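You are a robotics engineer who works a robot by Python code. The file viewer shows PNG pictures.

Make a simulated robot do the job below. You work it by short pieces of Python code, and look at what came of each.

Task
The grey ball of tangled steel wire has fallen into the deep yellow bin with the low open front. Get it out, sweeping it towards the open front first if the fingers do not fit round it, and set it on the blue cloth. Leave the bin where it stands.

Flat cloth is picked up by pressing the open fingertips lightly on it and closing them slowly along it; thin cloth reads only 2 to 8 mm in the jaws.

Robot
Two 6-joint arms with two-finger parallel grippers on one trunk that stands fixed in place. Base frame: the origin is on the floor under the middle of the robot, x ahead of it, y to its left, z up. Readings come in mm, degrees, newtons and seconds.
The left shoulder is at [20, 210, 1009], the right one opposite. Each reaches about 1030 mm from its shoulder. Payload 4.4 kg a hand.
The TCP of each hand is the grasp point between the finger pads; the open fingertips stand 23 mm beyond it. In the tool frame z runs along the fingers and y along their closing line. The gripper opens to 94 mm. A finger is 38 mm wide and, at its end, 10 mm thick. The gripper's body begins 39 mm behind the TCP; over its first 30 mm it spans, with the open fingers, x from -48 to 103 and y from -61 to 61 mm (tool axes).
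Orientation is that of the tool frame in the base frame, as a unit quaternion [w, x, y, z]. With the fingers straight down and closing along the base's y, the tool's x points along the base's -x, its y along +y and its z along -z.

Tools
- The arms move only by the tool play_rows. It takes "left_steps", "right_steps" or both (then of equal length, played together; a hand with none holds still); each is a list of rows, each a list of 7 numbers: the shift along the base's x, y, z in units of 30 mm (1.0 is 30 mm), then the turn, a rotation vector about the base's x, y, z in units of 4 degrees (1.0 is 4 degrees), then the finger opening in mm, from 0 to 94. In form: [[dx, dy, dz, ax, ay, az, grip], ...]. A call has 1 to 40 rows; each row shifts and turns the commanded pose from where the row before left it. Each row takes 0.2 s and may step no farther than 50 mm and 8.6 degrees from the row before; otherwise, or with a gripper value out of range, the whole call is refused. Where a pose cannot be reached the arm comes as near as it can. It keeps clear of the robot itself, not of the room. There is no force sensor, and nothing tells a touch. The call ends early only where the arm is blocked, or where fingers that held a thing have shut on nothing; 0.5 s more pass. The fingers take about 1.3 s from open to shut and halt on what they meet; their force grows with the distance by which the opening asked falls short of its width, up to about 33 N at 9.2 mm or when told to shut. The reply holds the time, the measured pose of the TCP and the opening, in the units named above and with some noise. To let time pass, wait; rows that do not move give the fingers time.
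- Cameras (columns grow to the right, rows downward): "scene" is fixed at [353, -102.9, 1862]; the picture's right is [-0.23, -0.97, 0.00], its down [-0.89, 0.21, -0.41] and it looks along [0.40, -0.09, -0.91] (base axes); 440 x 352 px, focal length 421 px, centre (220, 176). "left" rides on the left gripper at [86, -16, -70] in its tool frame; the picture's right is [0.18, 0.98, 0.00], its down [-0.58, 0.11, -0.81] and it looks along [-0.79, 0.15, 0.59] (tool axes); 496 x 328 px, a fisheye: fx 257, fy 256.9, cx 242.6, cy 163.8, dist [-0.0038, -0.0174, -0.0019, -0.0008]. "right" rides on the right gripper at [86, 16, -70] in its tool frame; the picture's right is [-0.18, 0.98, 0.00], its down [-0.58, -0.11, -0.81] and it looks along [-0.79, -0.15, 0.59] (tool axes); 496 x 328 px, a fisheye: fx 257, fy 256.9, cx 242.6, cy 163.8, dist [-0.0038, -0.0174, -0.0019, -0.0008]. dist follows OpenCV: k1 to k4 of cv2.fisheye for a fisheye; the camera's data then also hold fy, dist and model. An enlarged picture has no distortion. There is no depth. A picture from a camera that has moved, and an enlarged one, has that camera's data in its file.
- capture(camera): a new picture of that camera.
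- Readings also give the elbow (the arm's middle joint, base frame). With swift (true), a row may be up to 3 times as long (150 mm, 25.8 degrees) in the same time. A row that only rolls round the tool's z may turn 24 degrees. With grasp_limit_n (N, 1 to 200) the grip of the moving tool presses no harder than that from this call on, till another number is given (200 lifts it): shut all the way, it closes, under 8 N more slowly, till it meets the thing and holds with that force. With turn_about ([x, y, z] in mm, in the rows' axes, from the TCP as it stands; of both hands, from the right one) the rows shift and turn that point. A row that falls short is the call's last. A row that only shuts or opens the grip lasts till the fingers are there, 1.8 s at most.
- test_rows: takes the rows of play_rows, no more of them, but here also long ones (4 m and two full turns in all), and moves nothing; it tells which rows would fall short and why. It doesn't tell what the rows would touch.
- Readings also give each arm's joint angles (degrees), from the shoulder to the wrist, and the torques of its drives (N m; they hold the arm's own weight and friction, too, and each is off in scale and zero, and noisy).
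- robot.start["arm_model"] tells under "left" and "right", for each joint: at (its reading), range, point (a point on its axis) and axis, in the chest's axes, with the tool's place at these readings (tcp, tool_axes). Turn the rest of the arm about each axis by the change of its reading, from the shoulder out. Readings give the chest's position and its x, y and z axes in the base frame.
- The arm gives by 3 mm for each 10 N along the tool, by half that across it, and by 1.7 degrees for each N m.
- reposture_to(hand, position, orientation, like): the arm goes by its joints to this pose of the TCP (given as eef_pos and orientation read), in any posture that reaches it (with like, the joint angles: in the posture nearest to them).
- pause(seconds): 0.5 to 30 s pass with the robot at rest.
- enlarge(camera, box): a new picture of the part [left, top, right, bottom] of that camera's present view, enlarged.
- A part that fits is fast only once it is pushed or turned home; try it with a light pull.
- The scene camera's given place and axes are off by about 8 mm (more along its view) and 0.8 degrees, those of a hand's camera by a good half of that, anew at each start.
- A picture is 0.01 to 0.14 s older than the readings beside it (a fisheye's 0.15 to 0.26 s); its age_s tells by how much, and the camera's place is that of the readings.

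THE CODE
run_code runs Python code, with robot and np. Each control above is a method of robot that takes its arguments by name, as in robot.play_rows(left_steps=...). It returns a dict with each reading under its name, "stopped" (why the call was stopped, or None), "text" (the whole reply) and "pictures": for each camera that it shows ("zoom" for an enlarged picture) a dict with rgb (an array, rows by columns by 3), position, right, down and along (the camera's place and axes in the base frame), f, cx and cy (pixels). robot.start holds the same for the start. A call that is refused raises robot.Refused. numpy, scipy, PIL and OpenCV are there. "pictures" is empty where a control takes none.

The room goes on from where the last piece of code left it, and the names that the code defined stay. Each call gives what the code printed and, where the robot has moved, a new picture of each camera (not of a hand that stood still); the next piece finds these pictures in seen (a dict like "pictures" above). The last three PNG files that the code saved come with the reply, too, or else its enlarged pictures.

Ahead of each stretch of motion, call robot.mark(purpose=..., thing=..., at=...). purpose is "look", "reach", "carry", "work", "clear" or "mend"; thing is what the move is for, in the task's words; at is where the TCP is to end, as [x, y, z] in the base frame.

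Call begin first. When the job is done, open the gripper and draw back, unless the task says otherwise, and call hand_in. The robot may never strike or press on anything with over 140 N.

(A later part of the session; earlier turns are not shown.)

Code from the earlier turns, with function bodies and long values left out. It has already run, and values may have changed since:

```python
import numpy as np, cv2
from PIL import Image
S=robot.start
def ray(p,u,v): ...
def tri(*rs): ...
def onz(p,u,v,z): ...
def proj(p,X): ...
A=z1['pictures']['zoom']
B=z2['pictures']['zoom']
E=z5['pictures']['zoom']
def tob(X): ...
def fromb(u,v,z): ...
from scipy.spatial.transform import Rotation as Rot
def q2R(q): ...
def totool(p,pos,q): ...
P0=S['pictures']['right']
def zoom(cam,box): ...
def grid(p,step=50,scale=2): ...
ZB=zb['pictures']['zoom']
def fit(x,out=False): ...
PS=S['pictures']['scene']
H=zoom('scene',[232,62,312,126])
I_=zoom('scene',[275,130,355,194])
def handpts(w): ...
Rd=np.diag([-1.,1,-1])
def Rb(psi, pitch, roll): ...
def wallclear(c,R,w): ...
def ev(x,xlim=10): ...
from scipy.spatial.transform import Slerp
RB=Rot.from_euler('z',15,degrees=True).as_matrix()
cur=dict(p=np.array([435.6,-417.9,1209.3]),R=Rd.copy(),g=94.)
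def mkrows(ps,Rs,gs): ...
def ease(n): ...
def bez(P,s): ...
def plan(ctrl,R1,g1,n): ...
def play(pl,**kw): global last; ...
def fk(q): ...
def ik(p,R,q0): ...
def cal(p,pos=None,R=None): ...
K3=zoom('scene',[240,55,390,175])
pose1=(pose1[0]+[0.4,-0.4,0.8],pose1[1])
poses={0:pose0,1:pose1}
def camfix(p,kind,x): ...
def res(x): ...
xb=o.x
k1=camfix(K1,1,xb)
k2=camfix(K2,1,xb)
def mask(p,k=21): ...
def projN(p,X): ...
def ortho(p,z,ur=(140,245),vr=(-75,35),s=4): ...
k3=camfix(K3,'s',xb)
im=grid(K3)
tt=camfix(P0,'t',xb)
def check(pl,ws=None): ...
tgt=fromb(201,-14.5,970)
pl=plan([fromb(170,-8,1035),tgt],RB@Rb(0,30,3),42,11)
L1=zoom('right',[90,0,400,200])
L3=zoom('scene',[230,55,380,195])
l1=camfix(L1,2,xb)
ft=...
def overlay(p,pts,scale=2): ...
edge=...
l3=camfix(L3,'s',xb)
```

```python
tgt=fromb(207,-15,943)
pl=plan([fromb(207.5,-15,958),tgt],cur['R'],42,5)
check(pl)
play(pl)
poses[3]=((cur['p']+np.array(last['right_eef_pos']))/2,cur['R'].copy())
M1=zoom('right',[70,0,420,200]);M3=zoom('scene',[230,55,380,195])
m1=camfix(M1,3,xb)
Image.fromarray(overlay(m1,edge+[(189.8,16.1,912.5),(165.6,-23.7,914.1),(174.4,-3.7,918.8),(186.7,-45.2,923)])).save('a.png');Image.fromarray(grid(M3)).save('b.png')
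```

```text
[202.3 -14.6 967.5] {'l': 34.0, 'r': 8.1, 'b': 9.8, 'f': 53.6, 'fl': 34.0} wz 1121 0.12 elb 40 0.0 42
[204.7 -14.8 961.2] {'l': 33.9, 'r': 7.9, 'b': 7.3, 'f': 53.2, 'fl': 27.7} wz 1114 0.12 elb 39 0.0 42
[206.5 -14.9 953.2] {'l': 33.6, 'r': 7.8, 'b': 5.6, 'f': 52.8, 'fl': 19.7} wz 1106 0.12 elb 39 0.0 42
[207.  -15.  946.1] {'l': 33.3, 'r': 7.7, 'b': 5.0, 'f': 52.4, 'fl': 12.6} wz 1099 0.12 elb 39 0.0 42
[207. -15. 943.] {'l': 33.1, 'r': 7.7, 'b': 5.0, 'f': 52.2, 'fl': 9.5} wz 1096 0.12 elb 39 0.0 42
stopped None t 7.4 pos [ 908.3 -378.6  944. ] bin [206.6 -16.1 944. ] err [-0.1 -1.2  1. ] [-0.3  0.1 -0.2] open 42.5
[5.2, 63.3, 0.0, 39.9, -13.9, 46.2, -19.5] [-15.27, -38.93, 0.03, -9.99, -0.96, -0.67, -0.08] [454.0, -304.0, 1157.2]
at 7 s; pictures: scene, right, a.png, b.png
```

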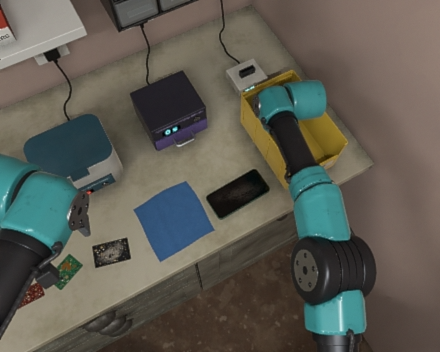

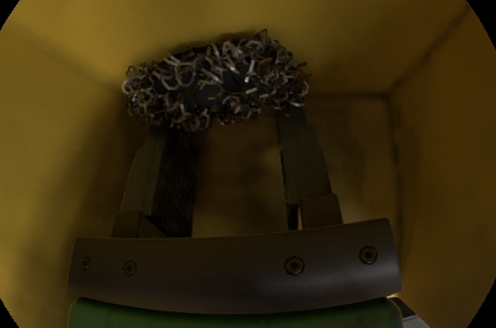

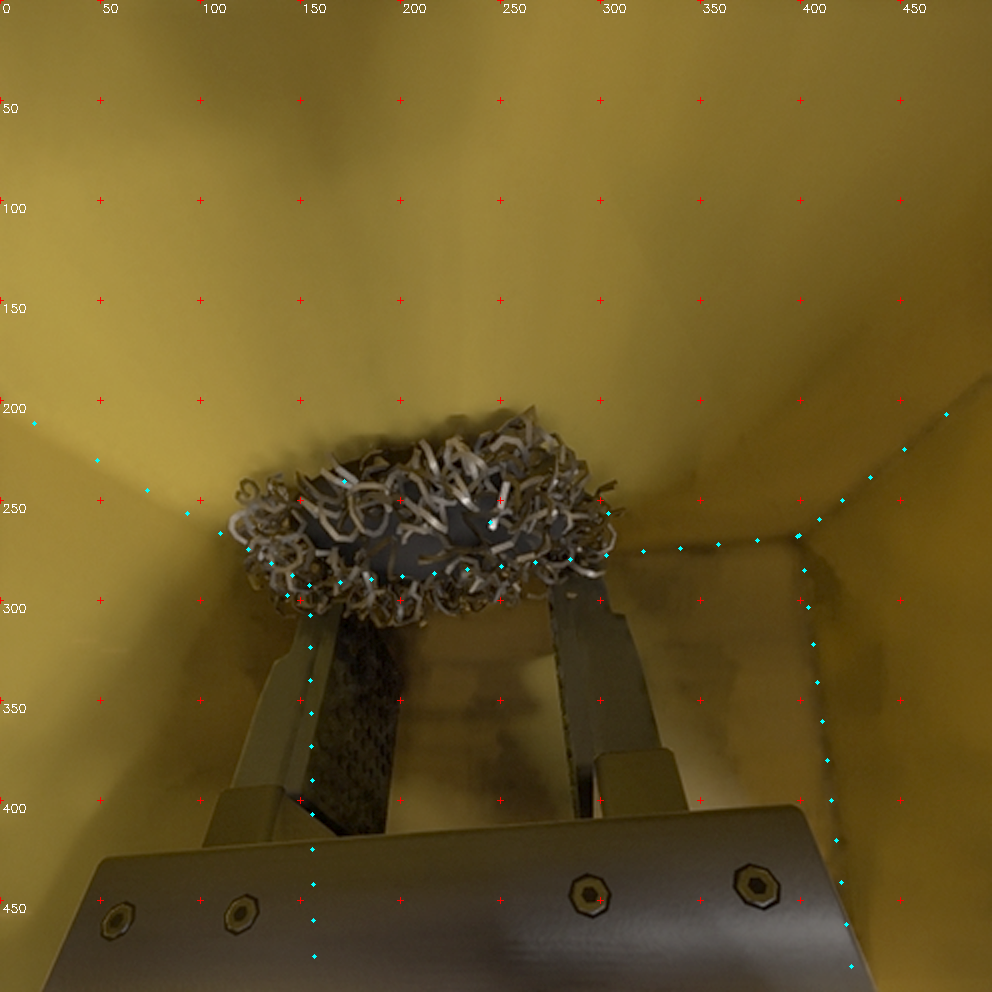

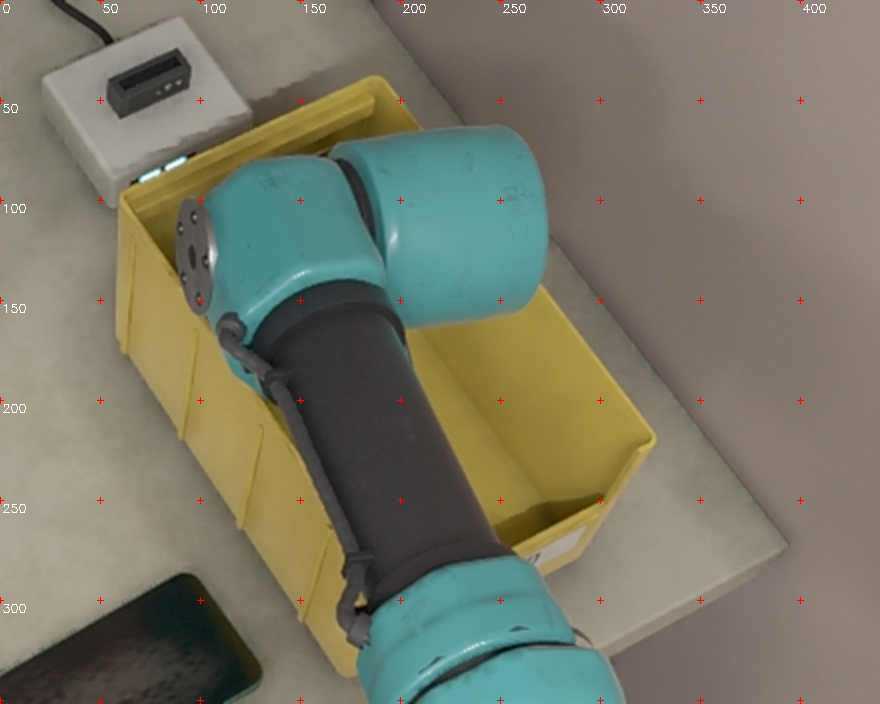

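```python
tipc=np.array([19,0,23.]);c0=cur['p']+cur['R']@tipc;print(tob(c0))
R1=RB@Rb(0,12,0);n=11;s=ease(n);Rs=list(Slerp([0,1],Rot.from_matrix([cur['R'],R1]))(np.clip(s,0,1)).as_matrix())
ps=[bez([c0,fromb(188,-14,908),fromb(149,3,908)],x)-R@tipc for x,R in zip(s,Rs)]
pl=(ps,Rs,[42]*n);check(pl)
t=robot.test_rows(right_steps=mkrows(*pl))['text'];print(t)
assert 'every row' in t
robot.mark(purpose='work',thing='grey ball of tangled steel wire',at=ps[-1].tolist())
play(pl)
poses[4]=((cur['p']+np.array(last['right_eef_pos']))/2,cur['R'].copy())
N1=zoom('right',[70,0,420,200]);N3=zoom('scene',[230,55,380,195])
n1=camfix(N1,4,xb)
Image.fromarray(overlay(n1,edge)).save('a.png');Image.fromarray(grid(N3)).save('b.png')
```

```text
[202.  -16.5 913.6]
[206.5 -14.9 942.7] {'l': 33.1, 'r': 7.7, 'b': 5.6, 'f': 52.0, 'fl': 9.3} wz 1096 0.12 elb 39 0.0 42
[205.2 -14.6 941.9] {'l': 33.1, 'r': 7.9, 'b': 7.2, 'f': 51.3, 'fl': 8.7} wz 1097 0.11 elb 38 0.0 42
[202.7 -13.9 940.8] {'l': 32.8, 'r': 8.4, 'b': 9.9, 'f': 50.1, 'fl': 7.9} wz 1099 0.11 elb 36 0.0 42
[199.1 -12.6 939.6] {'l': 32.1, 'r': 9.3, 'b': 14.0, 'f': 48.6, 'fl': 7.1} wz 1100 0.1 elb 35 0.0 42
[194.1 -10.8 938.3] {'l': 30.8, 'r': 10.8, 'b': 16.4, 'f': 46.9, 'fl': 6.4} wz 1102 0.09 elb 34 0.0 42
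[188.1  -8.3 937.1] {'l': 28.9, 'r': 12.9, 'b': 21.4, 'f': 45.3, 'fl': 5.8} wz 1104 0.08 elb 34 0.0 42
[181.4  -5.5 936.1] {'l': 26.6, 'r': 15.4, 'b': 25.0, 'f': 44.0, 'fl': 5.5} wz 1105 0.08 elb 34 0.0 42
[174.7  -2.5 935.4] {'l': 24.1, 'r': 18.1, 'b': 28.9, 'f': 42.8, 'fl': 5.4} wz 1106 0.07 elb 35 0.0 42
[168.7   0.3 934.9] {'l': 21.8, 'r': 20.5, 'b': 34.1, 'f': 37.5, 'fl': 5.4} wz 1107 0.06 elb 36 0.0 42
[164.4   2.3 934.6] {'l': 20.1, 'r': 22.3, 'b': 36.8, 'f': 33.8, 'fl': 5.5} wz 1107 0.06 elb 37 0.0 42
[162.8   3.  934.4] {'l': 19.5, 'r': 23.0, 'b': 37.8, 'f': 32.4, 'fl': 5.5} wz 1108 0.06 elb 38 0.0 42
every row is in reach
stopped None t 9.9 pos [ 861.  -371.1  934.2] bin [162.8   3.4 934.2] err [-0.1  0.4 -0.2] [-0.2 -0.1  0. ] open 42.5
[4.2, 63.5, 0.0, 39.1, -17.5, 65.1, -15.6] [-15.46, -38.38, 0.16, -9.8, -1.03, -0.25, -0.09] [456.1, -298.4, 1159.5]
at 10 s; pictures: scene, right, a.png, b.png
```

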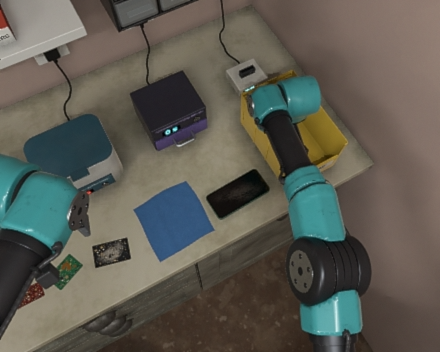

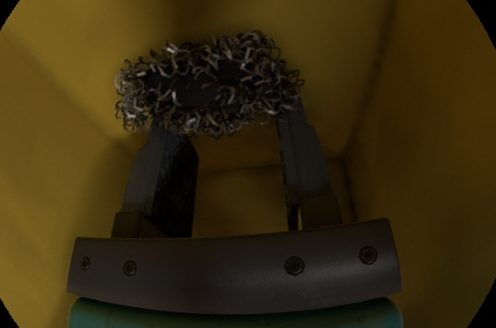

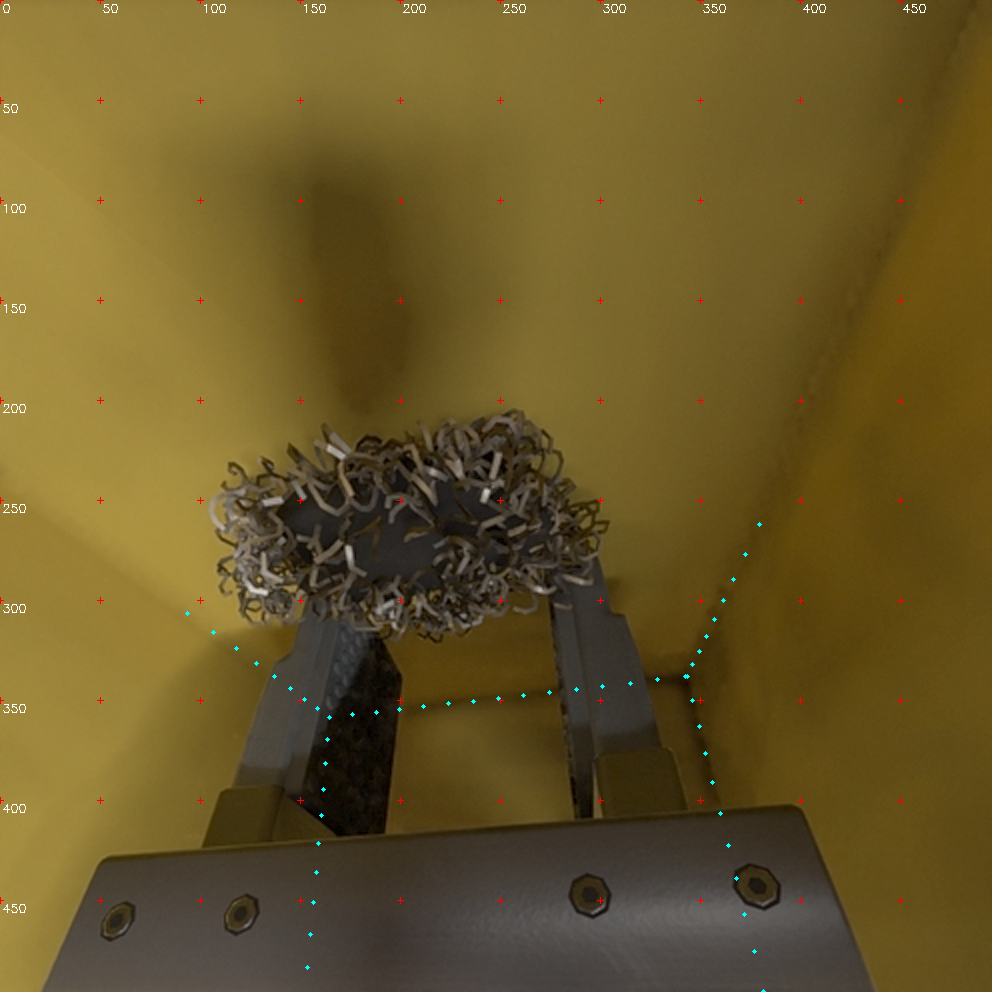

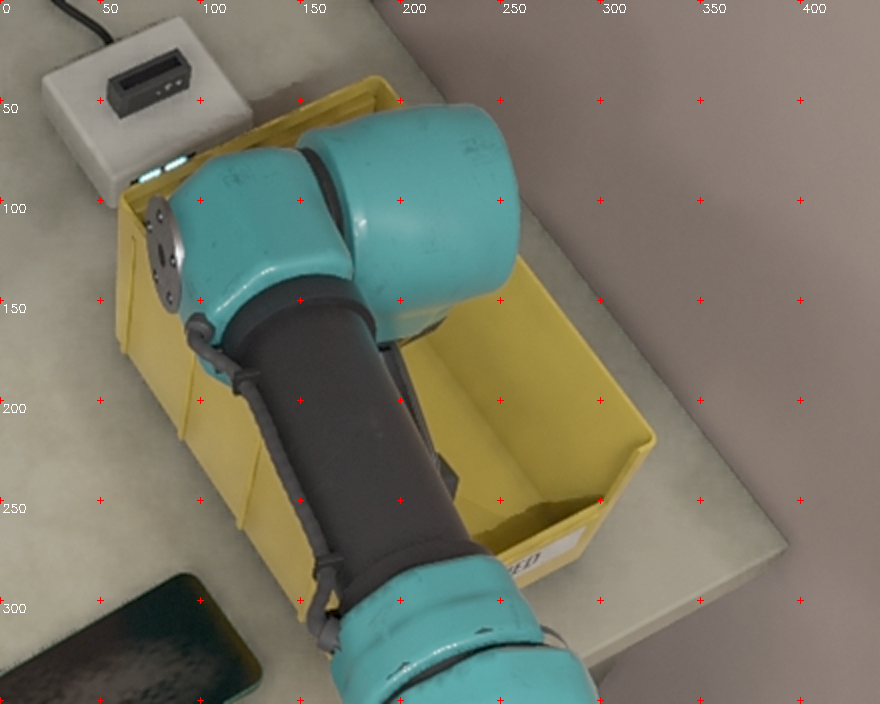

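```python
old={'hex':(189.8,16.1,912.5),'bar':(165.6,-23.7,914.1),'dot':(174.4,-3.7,918.8),'strip':(176.4,-25.1,925.6),'wr':(186.7,-45.2,923)}
new={'hex':(299,263),'bar':(168,222),'dot':(243,248),'strip':(175.5,277),'wr':(128,295)}
for k in old: print(k,tob(onz(n1,*new[k],old[k][2])),tob(onz(n1,*new[k],old[k][2]))-old[k])
for a in[(105,255),(108,280),(120,305),(304,262),(297,285)]: print(a,tob(onz(n1,*a,916)))
for pit,u in[(0,135),(3,135),(6,136),(8,137)]:
    R=Rb(0,pit,0);z=906-(handpts(94)@R.T)[:,2].min()
    check(([fromb(u,-1,z),fromb(u-3,0,975),fromb(u-25,0,1040)],[RB@R,RB@Rb(0,pit+2,0),RB@Rb(0,12,0)],[92,66,66]))
n3=camfix(N3,'s',xb);im=grid(N3)
for P in handpts(42)[-8:]:
    a=proj(n3,poses[4][0]+poses[4][1]@P);cv2.circle(im,(int(2*a[0]),int(2*a[1])),2,(255,255,255) if P[2]>-60 else (255,0,255),-1)
Image.fromarray(im).save('a.png')
```

```text
hex [139.6  34.5 912.5] [-50.2  18.4   0. ]
bar [111.8  -3.8 914.1] [-53.8  19.9   0. ]
dot [121.7  16.2 918.8] [-52.7  19.9   0. ]
strip [121.8  -5.2 925.6] [-54.6  19.9   0. ]
wr [129.7 -26.8 923. ] [-57.   18.4   0. ]
(105, 255) [117.4 -27.8 916. ]
(108, 280) [128.3 -34.9 916. ]
(120, 305) [143.6 -40.8 916. ]
(304, 262) [135.4  35.6 916. ]
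(297, 285) [148.   33.5 916. ]
[135.  -1. 929.] {'l': 12.5, 'r': 8.0, 'b': 50.0, 'f': 18.4, 'fl': 3.5} wz 1106 -0.0 elb 31 0.0 92
[132.  -0. 975.] {'l': 23.9, 'r': 21.5, 'b': 55.9, 'f': 55.7, 'fl': 48.9} wz 1152 0.01 elb 33 0.0 66
[ 110.   -0. 1040.] {'l': 28.3, 'r': 26.0, 'b': 100.6, 'f': 95.7, 'fl': 111.1} wz 1213 0.05 elb 51 0.0 66
[135.  -1. 930.] {'l': 12.5, 'r': 8.0, 'b': 54.4, 'f': 13.2, 'fl': 3.5} wz 1107 0.01 elb 38 0.0 92
[132.  -0. 975.] {'l': 23.8, 'r': 21.5, 'b': 59.5, 'f': 49.6, 'fl': 47.9} wz 1151 0.02 elb 39 0.0 66
[ 110.   -0. 1040.] {'l': 28.3, 'r': 26.0, 'b': 100.6, 'f': 95.7, 'fl': 111.1} wz 1213 0.05 elb 51 0.0 66
[136.   -1.  930.9] {'l': 12.5, 'r': 8.0, 'b': 57.2, 'f': 9.7, 'fl': 3.5} wz 1107 0.03 elb 42 0.0 92
[133.   0. 975.] {'l': 23.7, 'r': 21.3, 'b': 62.2, 'f': 43.5, 'fl': 47.1} wz 1150 0.04 elb 43 0.0 66
[ 111.   -0. 1040.] {'l': 28.3, 'r': 26.0, 'b': 99.6, 'f': 96.6, 'fl': 111.1} wz 1213 0.05 elb 51 0.0 66
[137.   -1.  931.4] {'l': 12.5, 'r': 8.0, 'b': 59.1, 'f': 8.8, 'fl': 3.5} wz 1107 0.04 elb 44 0.0 92
[134.   0. 975.] {'l': 23.6, 'r': 21.2, 'b': 63.8, 'f': 39.4, 'fl': 46.6} wz 1149 0.05 elb 45 0.0 66
[ 112.    0. 1040.] {'l': 28.3, 'r': 26.0, 'b': 98.6, 'f': 97.5, 'fl': 111.1} wz 1213 0.05 elb 50 0.0 66
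at 10 s; pictures: a.png
```

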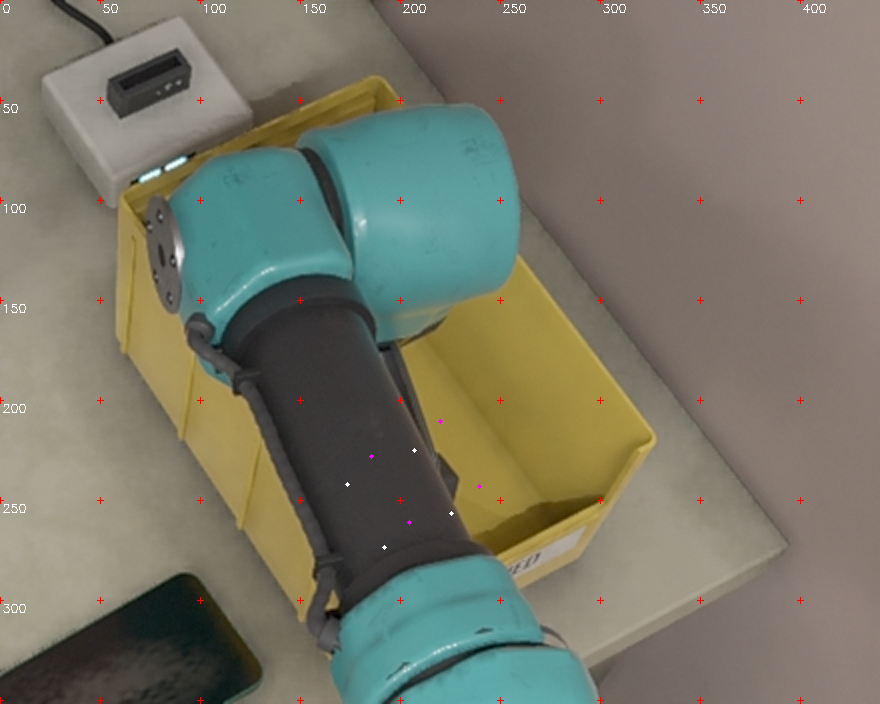

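```python
c0=cur['p']+cur['R']@tipc
R1=RB@Rb(0,7,0);n=10;s=ease(n);Rs=list(Slerp([0,1],Rot.from_matrix([cur['R'],R1]))(np.clip(s,0,1)).as_matrix())
us=[149,149,149,148.5,146.5,142,135,128,123.5,122];vs=3-3*np.minimum(1,s*1.8);zs=908-2*s
ps=[fromb(u,v,z)-R@tipc for u,v,z,R in zip(us,vs,zs,Rs)]
pl=(ps,Rs,[88]*n);check(pl)
robot.mark(purpose='reach',thing='grey ball of tangled steel wire',at=ps[-1].tolist())
play(pl)
poses[5]=((cur['p']+np.array(last['right_eef_pos']))/2,cur['R'].copy())
Q1=zoom('right',[70,0,420,200]);Q3=zoom('scene',[230,55,380,195])
q1=camfix(Q1,5,xb)
Image.fromarray(overlay(q1,edge+[(139.6,34.5,912.5),(111.8,-3.8,914.1),(121.7,16.2,918.8),(129.7,-26.8,923)])).save('a.png');Image.fromarray(grid(Q3)).save('b.png')
```

```text
[162.9   2.8 934.4] {'l': 10.7, 'r': 13.8, 'b': 37.6, 'f': 32.5, 'fl': 5.4} wz 1108 0.06 elb 37 0.0 88
[163.    2.4 934.1] {'l': 11.1, 'r': 13.4, 'b': 36.9, 'f': 32.9, 'fl': 5.3} wz 1108 0.06 elb 37 0.0 88
[163.3   1.8 933.8] {'l': 11.7, 'r': 12.8, 'b': 35.8, 'f': 33.4, 'fl': 5.1} wz 1108 0.05 elb 35 0.0 88
[163.1   1.1 933.3] {'l': 12.4, 'r': 12.1, 'b': 35.1, 'f': 33.6, 'fl': 4.8} wz 1107 0.05 elb 33 0.0 88
[161.4   0.3 932.8] {'l': 13.2, 'r': 11.3, 'b': 36.8, 'f': 32.4, 'fl': 4.5} wz 1107 0.05 elb 33 0.0 88
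[157.3   0.  932.3] {'l': 13.5, 'r': 11.0, 'b': 39.9, 'f': 28.6, 'fl': 4.2} wz 1107 0.04 elb 34 0.0 88
[150.6   0.  931.9] {'l': 13.5, 'r': 11.0, 'b': 45.6, 'f': 22.4, 'fl': 3.9} wz 1107 0.04 elb 37 0.0 88
[143.8  -0.  931.5] {'l': 13.5, 'r': 11.0, 'b': 51.5, 'f': 16.0, 'fl': 3.7} wz 1107 0.03 elb 40 0.0 88
[139.5   0.  931.2] {'l': 13.5, 'r': 11.0, 'b': 55.3, 'f': 11.9, 'fl': 3.6} wz 1107 0.03 elb 42 0.0 88
[138.1   0.  931.1] {'l': 13.5, 'r': 11.0, 'b': 56.6, 'f': 10.6, 'fl': 3.5} wz 1107 0.03 elb 43 0.0 88
stopped None t 12.2 pos [ 837.4 -380.9  931.4] bin [137.5   0.  931.4] err [-0.6 -0.1  0.3] [-0.2 -0.1  0.1] open 88.4
[4.7, 61.5, 0.0, 43.7, -19.1, 67.4, -14.8] [-15.23, -37.82, 0.02, -9.3, -1.09, -0.23, -0.04] [450.1, -308.5, 1172.0]
at 12 s; pictures: scene, right, a.png, b.png
```

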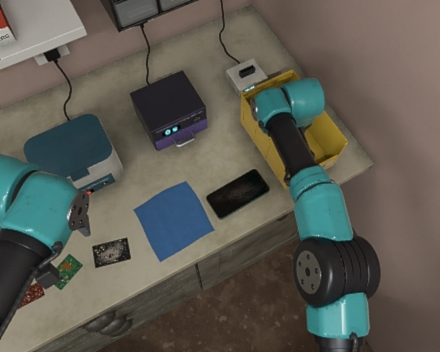

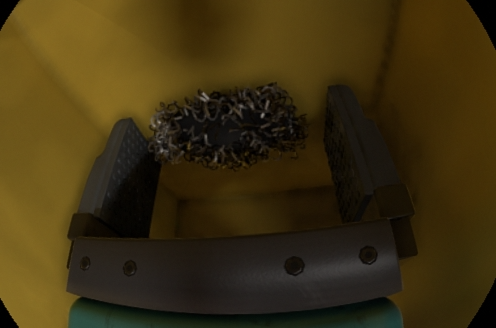

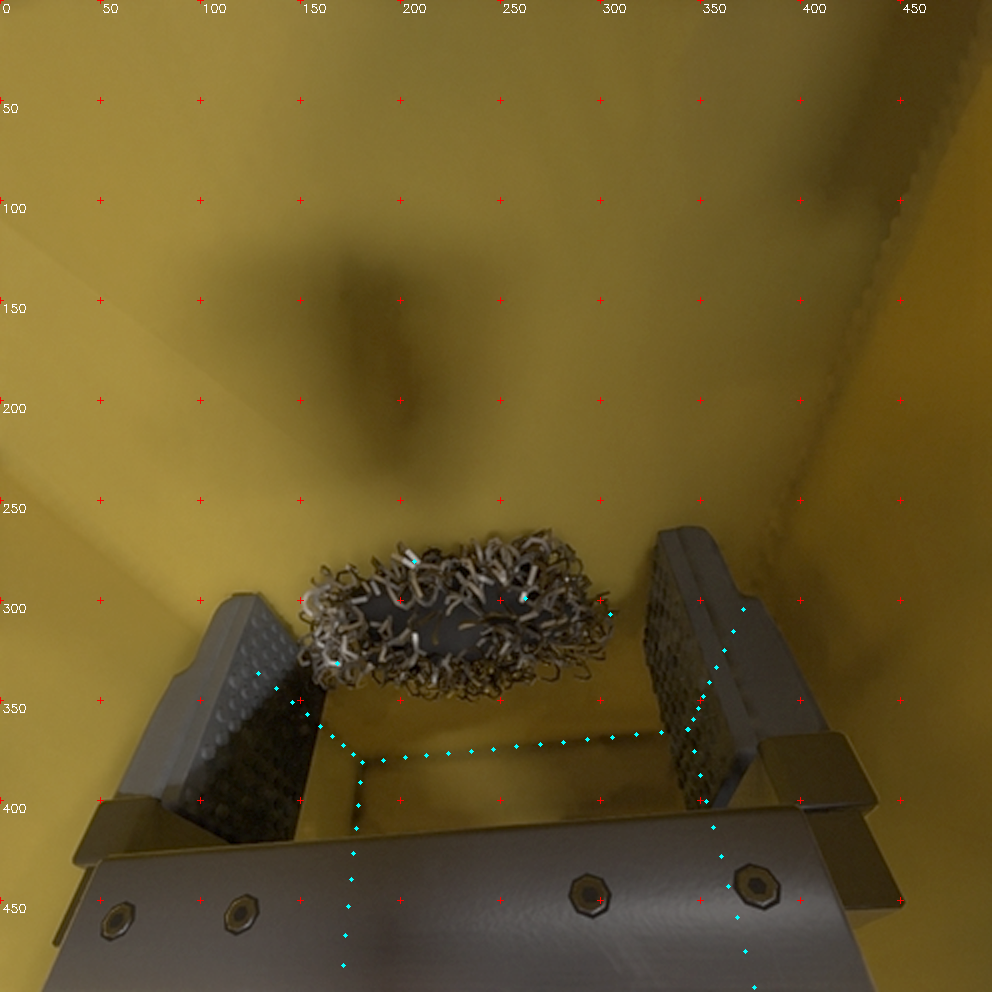

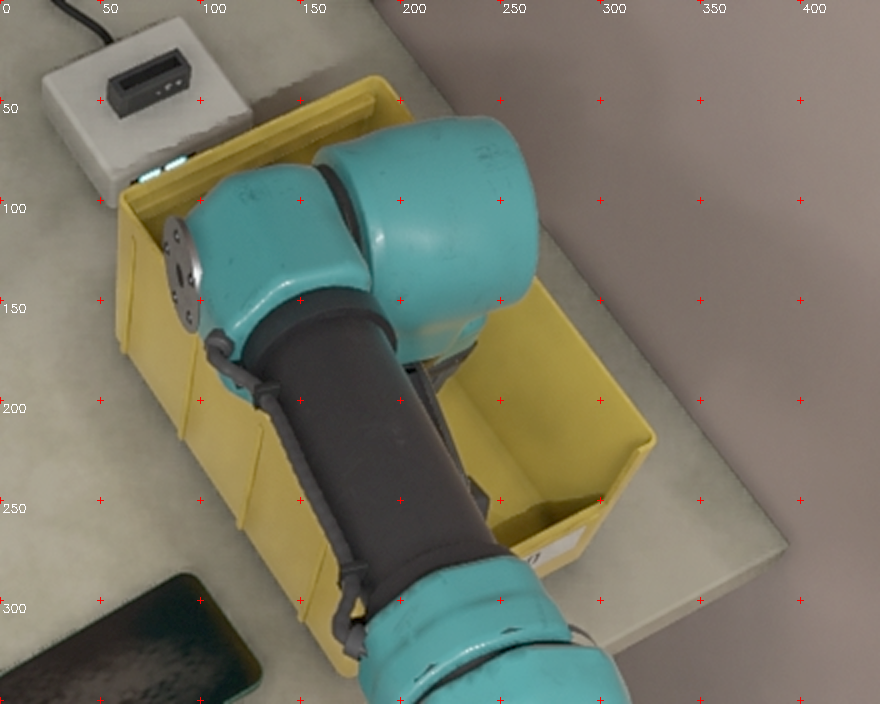

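```python
play(([cur['p']],[cur['R']],[0]),grasp_limit_n=12)
W1=zoom('right',[70,0,420,200]);Image.fromarray(grid(W1)).save('a.png')
e_=camfix(E,'s',xb);zb_=camfix(ZB,0,xb);p0_=camfix(P0,0,xb)
cl=[]
for a,b in[((34,162),(383.5,97)),((171,88),(241,139)),((245,215),(250,50))]:
    print(*tri(ray(e_,*a),ray(zb_,*b)))
print(*tri(ray(e_,105,298),ray(p0_,452,64)))
cl=np.array([onz(e_,*a,902) for a in[(34,162),(171,88),(245,215),(105,298)]]);print(cl,cl.mean(0))
ps_=camfix(PS,'s',xb)
print('purple',[onz(ps_,*a,900) for a in[(158,150),(207,128)]])
```

```text
stopped None t 14.3 pos [ 837.5 -380.8  931.2] bin [137.6   0.1 931.2] err [-0.5 -0.   0.1] [-0.2 -0.1  0.1] open 66.4
[4.7, 61.5, 0.0, 43.7, -19.1, 67.4, -14.8] [-15.42, -38.0, 0.11, -9.42, -1.12, -0.16, -0.02] [450.1, -308.5, 1172.0]
[739.5  33.  899.8] [0.9, 0.9]
[ 784.1 -107.7  897.7] [0.3, 0.3]
[ 642.5 -147.2  897.9] [0.7, 0.7]
[598.2  -8.6 899.1] [0.1, 0.1]
[[ 739.4   32.3  902. ]
 [ 782.4 -107.8  902. ]
 [ 641.9 -147.3  902. ]
 [ 597.5   -8.9  902. ]] [690.3 -57.9 902. ]
purple [array([886.5, -55.5, 900. ]), array([ 919.9, -193.4,  900. ])]
at 14 s; pictures: scene, right, a.png
```

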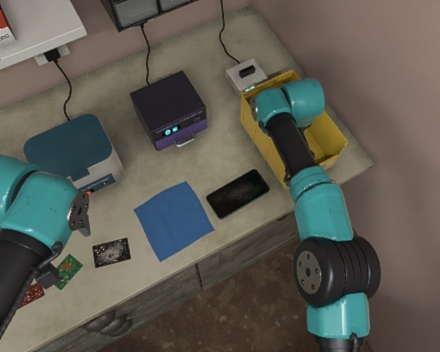

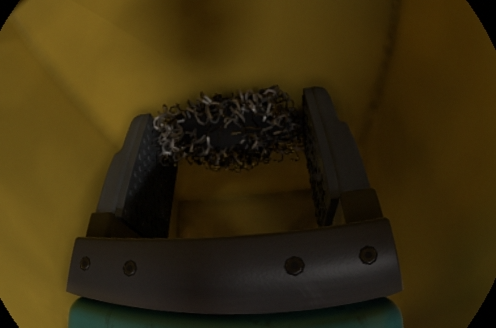

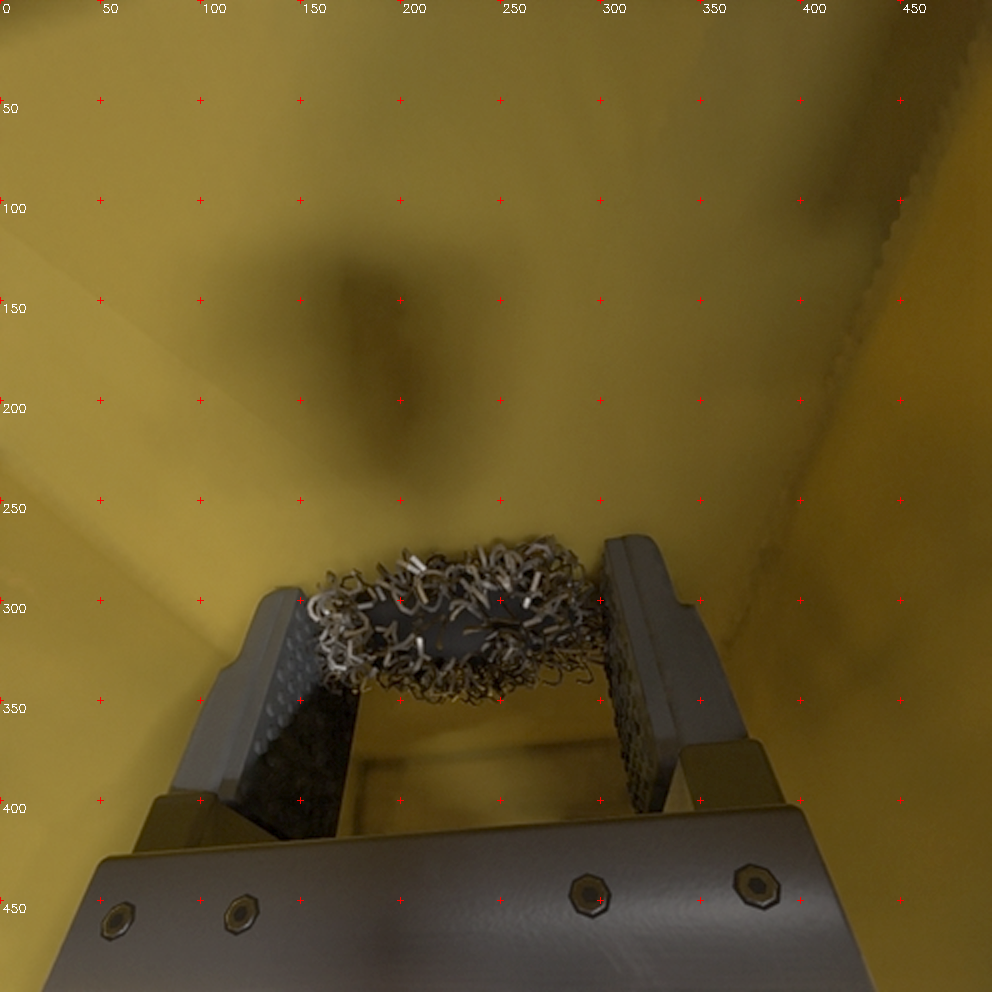

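```python
from scipy.interpolate import BSpline
goal=np.array([692,-58,929.5]);print(tob(goal))
ctrl=np.array([cur['p'],fromb(138,0.5,975),fromb(122,1,1045),fromb(100,5,1092),fromb(85,130,1098),fromb(80,290,1050),goal+[0,0,55],goal])
k=3;kn=np.r_[[0]*k,np.linspace(0,1,len(ctrl)-k+1),[1]*k];sp=BSpline(kn,ctrl,k)
n=26;ps=list(sp(np.clip(ease(n),0,1)));pl=(ps,[cur['R']]*n,[0]*n)
def boxd(P,lo,hi): return np.linalg.norm(np.maximum(np.maximum(lo-P,P-hi),0),axis=1).min()
walls={'l':([9,71.5,900],[243,77,1025]),'r':([9,-74,900],[243,-69,1025]),'f':([8,-70,900],[12,72,968]),'b':([234,-70,900],[244,72,1025]),'fl':([8,64,900],[12,72,1025])}
hp=np.vstack([handpts(67),[(x,y,29) for x in(-22,0,28) for y in(-33,-15,0,15,33)]])
LH=np.array(S['left_eef_pos'])+(handpts(94)*[1,-1,1])@Rd.T
q=np.array(last['right_joint angles'],float);pp=cur['p']
for p in ps:
    Pb=tob(p)+hp@(RB.T@cur['R']).T
    q,e=ik(p,cur['R'],q);J=fk(q)[2];w,ax=J[5]
    arm=np.array([w+ax*t for t in(0,35,70)]+[w+ax*62-J[4][1]*t for t in range(0,300,30)])
    d=np.linalg.norm(arm[:,None]-LH[None],axis=2).min()-45
    print(tob(p),round(np.linalg.norm(p-pp)),{k_:round(boxd(Pb,np.array(a),np.array(b))) for k_,(a,b) in walls.items()},'left hand',round(d),'elb',round(q[3]),round(e,1));pp=p
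print(robot.test_rows(right_steps=mkrows(*pl))['text'])
```

```text
[ 80.6 349.5 929.5]
[138.   0. 934.] 3 {'l': 22, 'r': 20, 'f': 11, 'b': 54, 'fl': 26} left hand 356 elb 43 0.0
[137.9   0.1 942. ] 8 {'l': 22, 'r': 20, 'f': 16, 'b': 55, 'fl': 26} left hand 355 elb 42 0.0
[137.3   0.3 954.5] 12 {'l': 22, 'r': 20, 'f': 27, 'b': 55, 'fl': 28} left hand 354 elb 41 0.0
[135.9   0.4 970.3] 16 {'l': 22, 'r': 21, 'f': 41, 'b': 57, 'fl': 27} left hand 353 elb 41 0.0
[133.3   0.6 988.5] 18 {'l': 23, 'r': 22, 'f': 59, 'b': 65, 'fl': 26} left hand 352 elb 40 0.0
[ 129.6    0.9 1007.7] 20 {'l': 24, 'r': 23, 'f': 78, 'b': 78, 'fl': 33} left hand 351 elb 40 0.0
[ 124.8    1.3 1026.8] 20 {'l': 25, 'r': 25, 'f': 92, 'b': 84, 'fl': 47} left hand 352 elb 40 0.0
[ 119.4    1.9 1044.6] 19 {'l': 26, 'r': 27, 'f': 94, 'b': 89, 'fl': 63} left hand 352 elb 40 0.0
[ 113.7    3.8 1060.3] 17 {'l': 26, 'r': 31, 'f': 98, 'b': 95, 'fl': 77} left hand 353 elb 41 0.0
[ 108.     9.2 1073.3] 15 {'l': 30, 'r': 42, 'f': 102, 'b': 103, 'fl': 77} left hand 351 elb 43 0.0
[ 102.5   20.8 1083.1] 16 {'l': 31, 'r': 57, 'f': 106, 'b': 111, 'fl': 72} left hand 345 elb 47 0.0
[  97.4   41.4 1089.8] 22 {'l': 33, 'r': 78, 'f': 109, 'b': 118, 'fl': 69} left hand 331 elb 52 0.0
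[  92.9   70.8 1093. ] 30 {'l': 36, 'r': 105, 'f': 109, 'b': 123, 'fl': 67} left hand 304 elb 58 0.0
[  89.   106.5 1092.3] 36 {'l': 35, 'r': 139, 'f': 106, 'b': 127, 'fl': 63} left hand 267 elb 64 0.0
[  86.   146.2 1087.3] 40 {'l': 45, 'r': 176, 'f': 108, 'b': 134, 'fl': 71} left hand 227 elb 70 0.0
[  83.7  187.1 1078.4] 42 {'l': 72, 'r': 214, 'f': 123, 'b': 151, 'fl': 95} left hand 186 elb 75 0.0
[  82.2  226.3 1065.9] 41 {'l': 107, 'r': 252, 'f': 143, 'b': 172, 'fl': 124} left hand 148 elb 79 0.0
[  81.3  261.6 1050.6] 38 {'l': 141, 'r': 286, 'f': 166, 'b': 196, 'fl': 154} left hand 114 elb 82 0.0
[  80.8  291.2 1033.4] 34 {'l': 169, 'r': 314, 'f': 188, 'b': 220, 'fl': 180} left hand 88 elb 85 0.0
[  80.6  314.3 1014.8] 30 {'l': 190, 'r': 336, 'f': 207, 'b': 237, 'fl': 200} left hand 69 elb 87 0.0
[ 80.5 330.7 995.3] 26 {'l': 206, 'r': 352, 'f': 220, 'b': 249, 'fl': 215} left hand 56 elb 88 0.0
[ 80.6 341.1 975.7] 22 {'l': 215, 'r': 361, 'f': 228, 'b': 258, 'fl': 225} left hand 53 elb 90 0.0
[ 80.6 346.6 957.7] 19 {'l': 221, 'r': 367, 'f': 232, 'b': 263, 'fl': 231} left hand 57 elb 91 0.0
[ 80.6 348.9 942.9] 15 {'l': 223, 'r': 369, 'f': 233, 'b': 265, 'fl': 233} left hand 64 elb 91 0.0
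[ 80.6 349.5 933. ] 10 {'l': 224, 'r': 370, 'f': 234, 'b': 265, 'fl': 233} left hand 71 elb 92 0.0
[ 80.6 349.5 929.5] 4 {'l': 224, 'r': 370, 'f': 234, 'b': 265, 'fl': 233} left hand 73 elb 92 0.0
every row is in reach
at 14 s; pictures: scene
```

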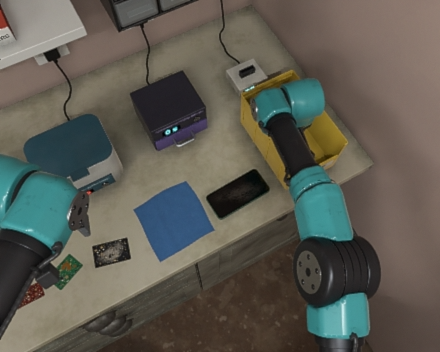

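```python
robot.mark(purpose='carry',thing='grey ball of tangled steel wire',at=goal.tolist())
play(pl)
poses[6]=((cur['p']+np.array(last['right_eef_pos']))/2,cur['R'].copy())
X1=zoom('right',[70,0,420,200]);Image.fromarray(grid(X1)).save('a.png')
X2=zoom('left',[40,0,200,100]);Image.fromarray(grid(X2)).save('b.png')
X3=zoom('scene',[110,140,290,290]);Image.fromarray(grid(X3)).save('c.png')
```

```text
stopped None t 19.8 pos [691.8 -57.6 929. ] bin [ 80.5 350.  929. ] err [-0.2  0.4 -0.5] [-0.2 -0.1  0.1] open 66.4
[-20.0, 48.5, 0.0, 92.3, -29.4, 42.9, 26.0] [-12.52, -31.36, -0.04, -8.0, -1.0, -0.19, -0.03] [373.3, -184.4, 1315.0]
at 20 s; pictures: scene, right, a.png, b.png, c.png
```

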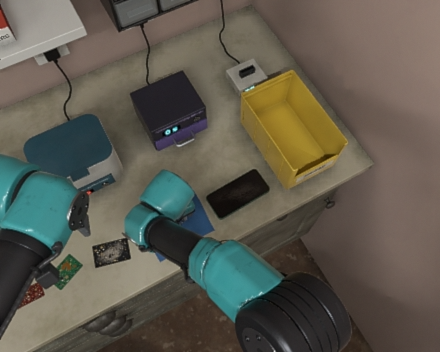

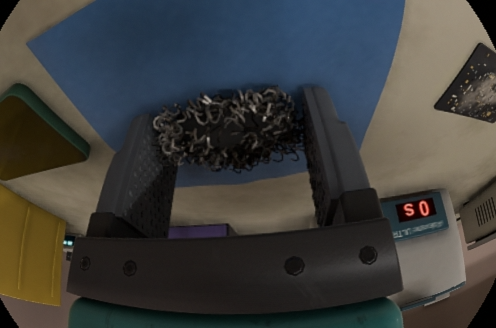

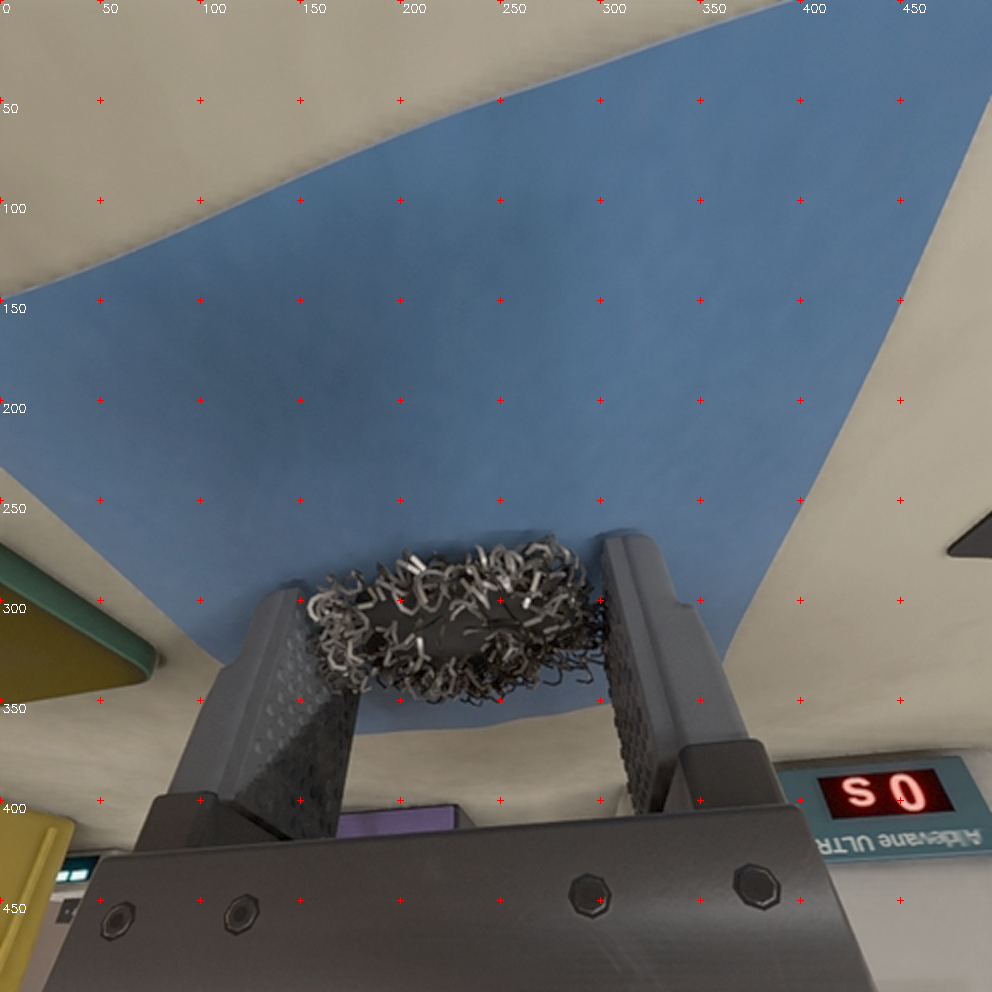

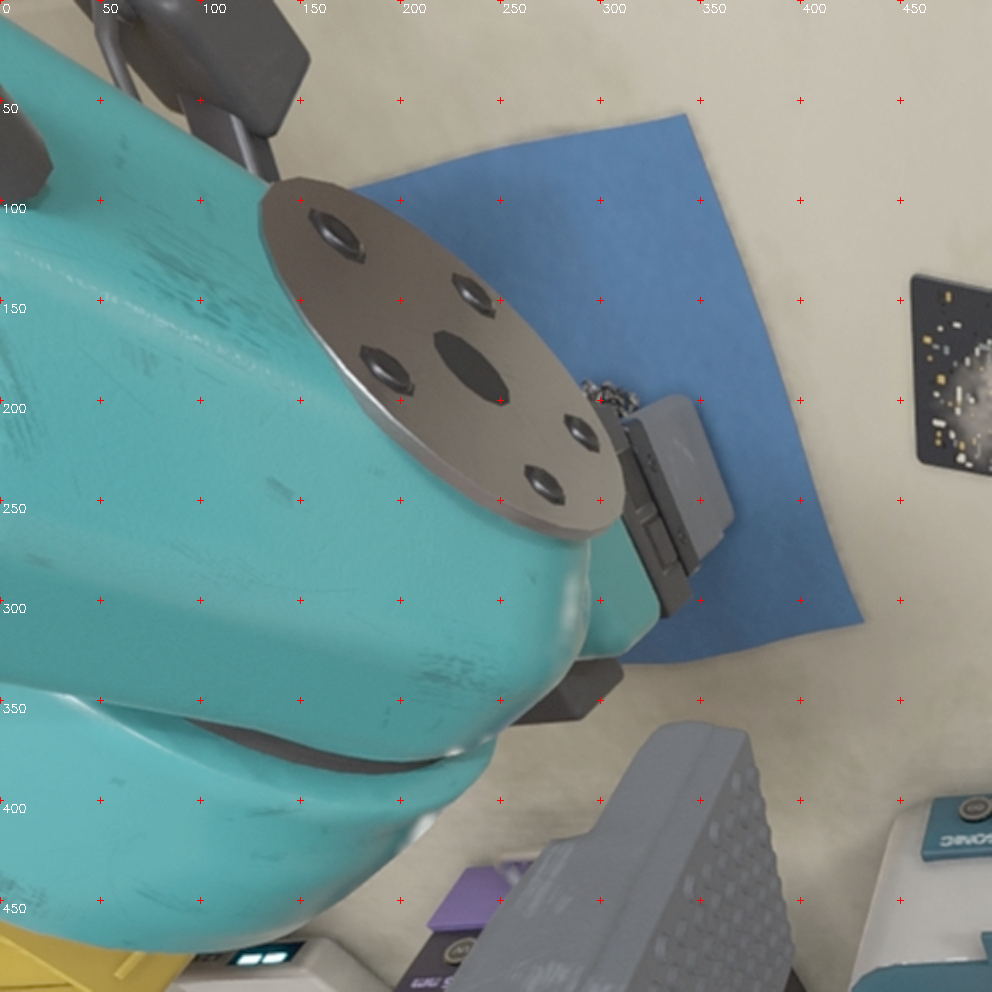

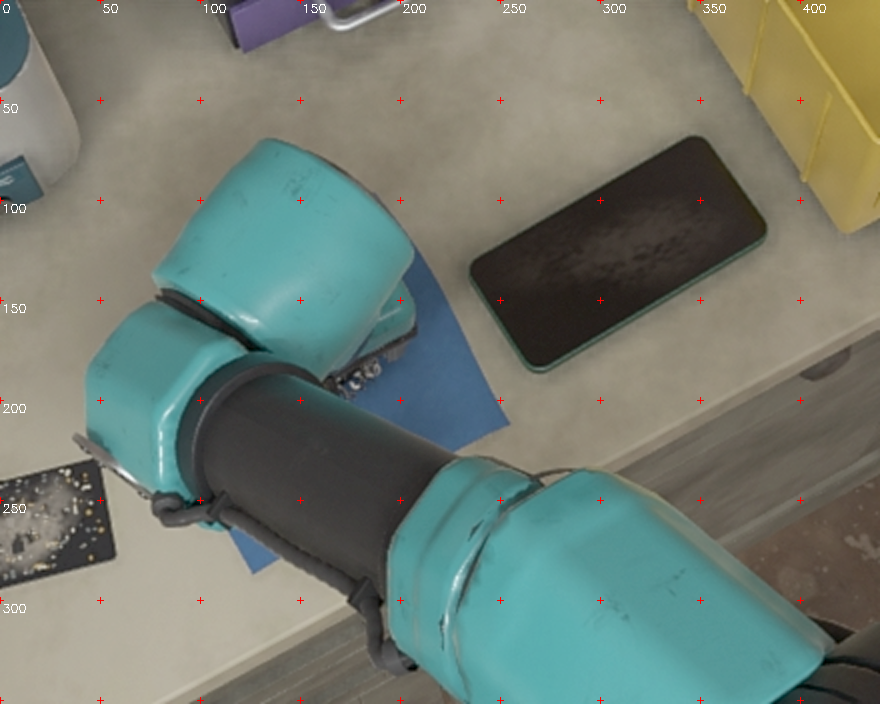

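```python
r6=camfix(seen['right'],6,xb)
print(*tri(ray(r6,26.5,44),ray(e_,245,215),ray(zb_,250,50)),*tri(ray(r6,26.5,44),ray(e_,245,215)))
end=fromb(30,270,1070);print(end)
n=10;pl=plan([cur['p']+[0,0,85],end],cur['R'],90,n)
q=np.array(last['right_joint angles'],float)
for p in pl[0]:
    q,e=ik(p,cur['R'],q);J=fk(q)[2];w,ax=J[5]
    arm=np.array([w+ax*t for t in(0,35,70)]+[w+ax*62-J[4][1]*t for t in range(0,300,30)])
    print(tob(p),round(np.linalg.norm(arm[:,None]-LH[None],axis=2).min()-45))
print(robot.test_rows(right_steps=mkrows(*pl))['text'])
```

```text
[ 641.6 -147.5  898.5] [1.1, 1.3, 0.3] [ 641.8 -147.8  898.2] [1.1, 1.1]
[ 663.7 -147.9 1070. ]
[ 80.6 349.5 934.2] 70
[ 80.1 348.7 946.9] 62
[ 78.3 345.8 964.8] 55
[ 74.3 339.7 985.7] 53
[  68.   329.7 1007.1] 61
[  59.4  316.1 1027.3] 73
[  49.5  300.7 1044.6] 88
[  40.   285.7 1058.1] 103
[  32.8  274.4 1066.9] 115
[  30.  270. 1070.] 119
every row is in reach
at 20 s; pictures: scene
```

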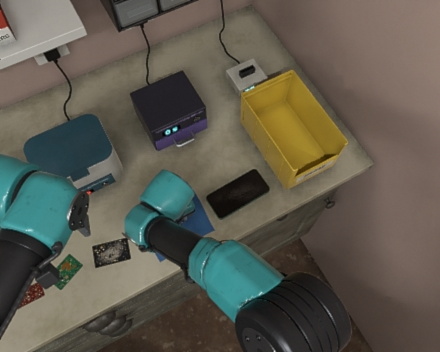

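```python
end=fromb(10,250,1070)
pl=plan([cur['p']+[0,0,60],cur['p']+[0,0,110],end],cur['R'],90,10)
pl=([cur['p']]+pl[0],[cur['R']]+pl[1],[90]+pl[2])
robot.mark(purpose='clear',thing='grey ball of tangled steel wire',at=end.tolist())
play(pl)
Y1=zoom('scene',[120,150,290,280]);Y2=zoom('left',[40,0,200,100]);Y3=zoom('scene',[230,60,360,200])
Image.fromarray(np.hstack([E['rgb'],Y1['rgb']])).save('a.png');Image.fromarray(Y2['rgb']).save('b.png');Image.fromarray(np.hstack([A['rgb'],Y3['rgb']])).save('c.png')
```

```text
stopped None t 22.8 pos [ 647.9 -174.2 1071. ] bin [   7.9  248.7 1071. ] err [-1.7 -1.8  1. ] [-0.1 -0.2  0.1] open 89.9
[-16.3, 31.1, 0.0, 96.0, -24.2, 53.9, 14.6] [-11.16, -23.59, 0.03, -8.94, -1.07, -0.1, 0.0] [286.4, -268.2, 1394.8]
at 23 s; pictures: scene, right, a.png, b.png, c.png
```

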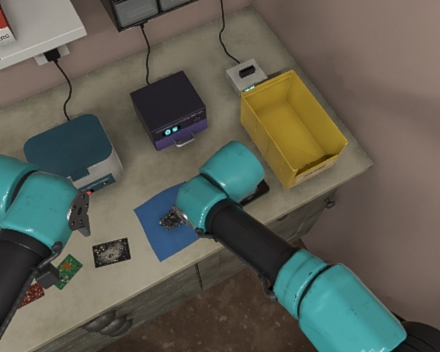

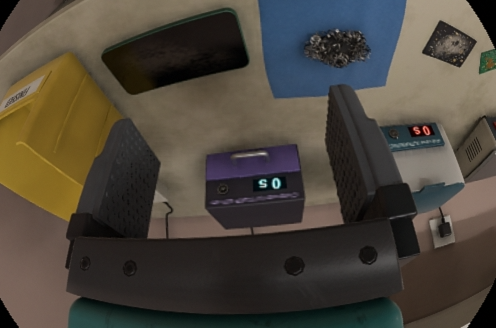

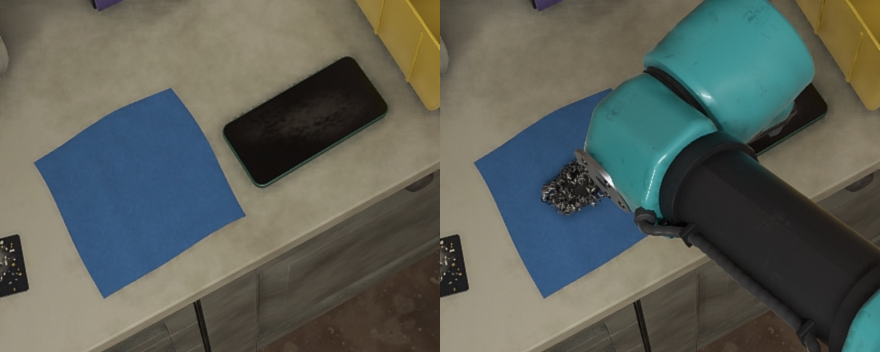

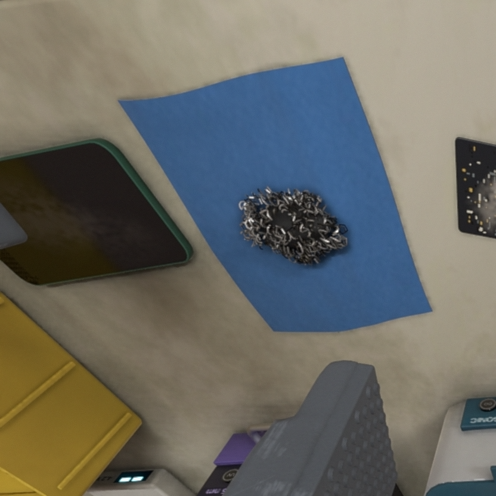

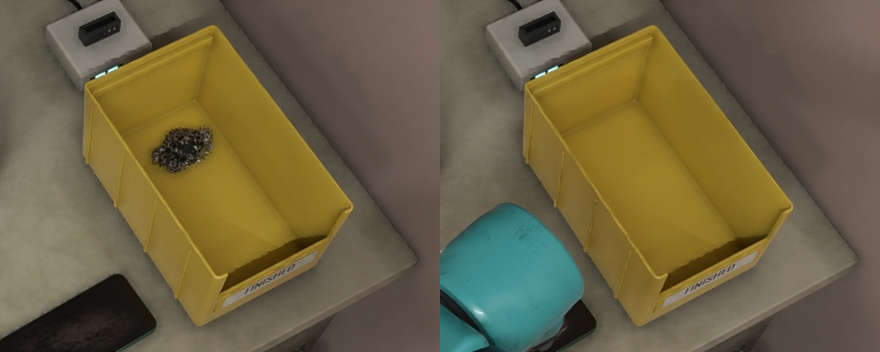

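Request:
hand_in()

```text
Handed in.
```

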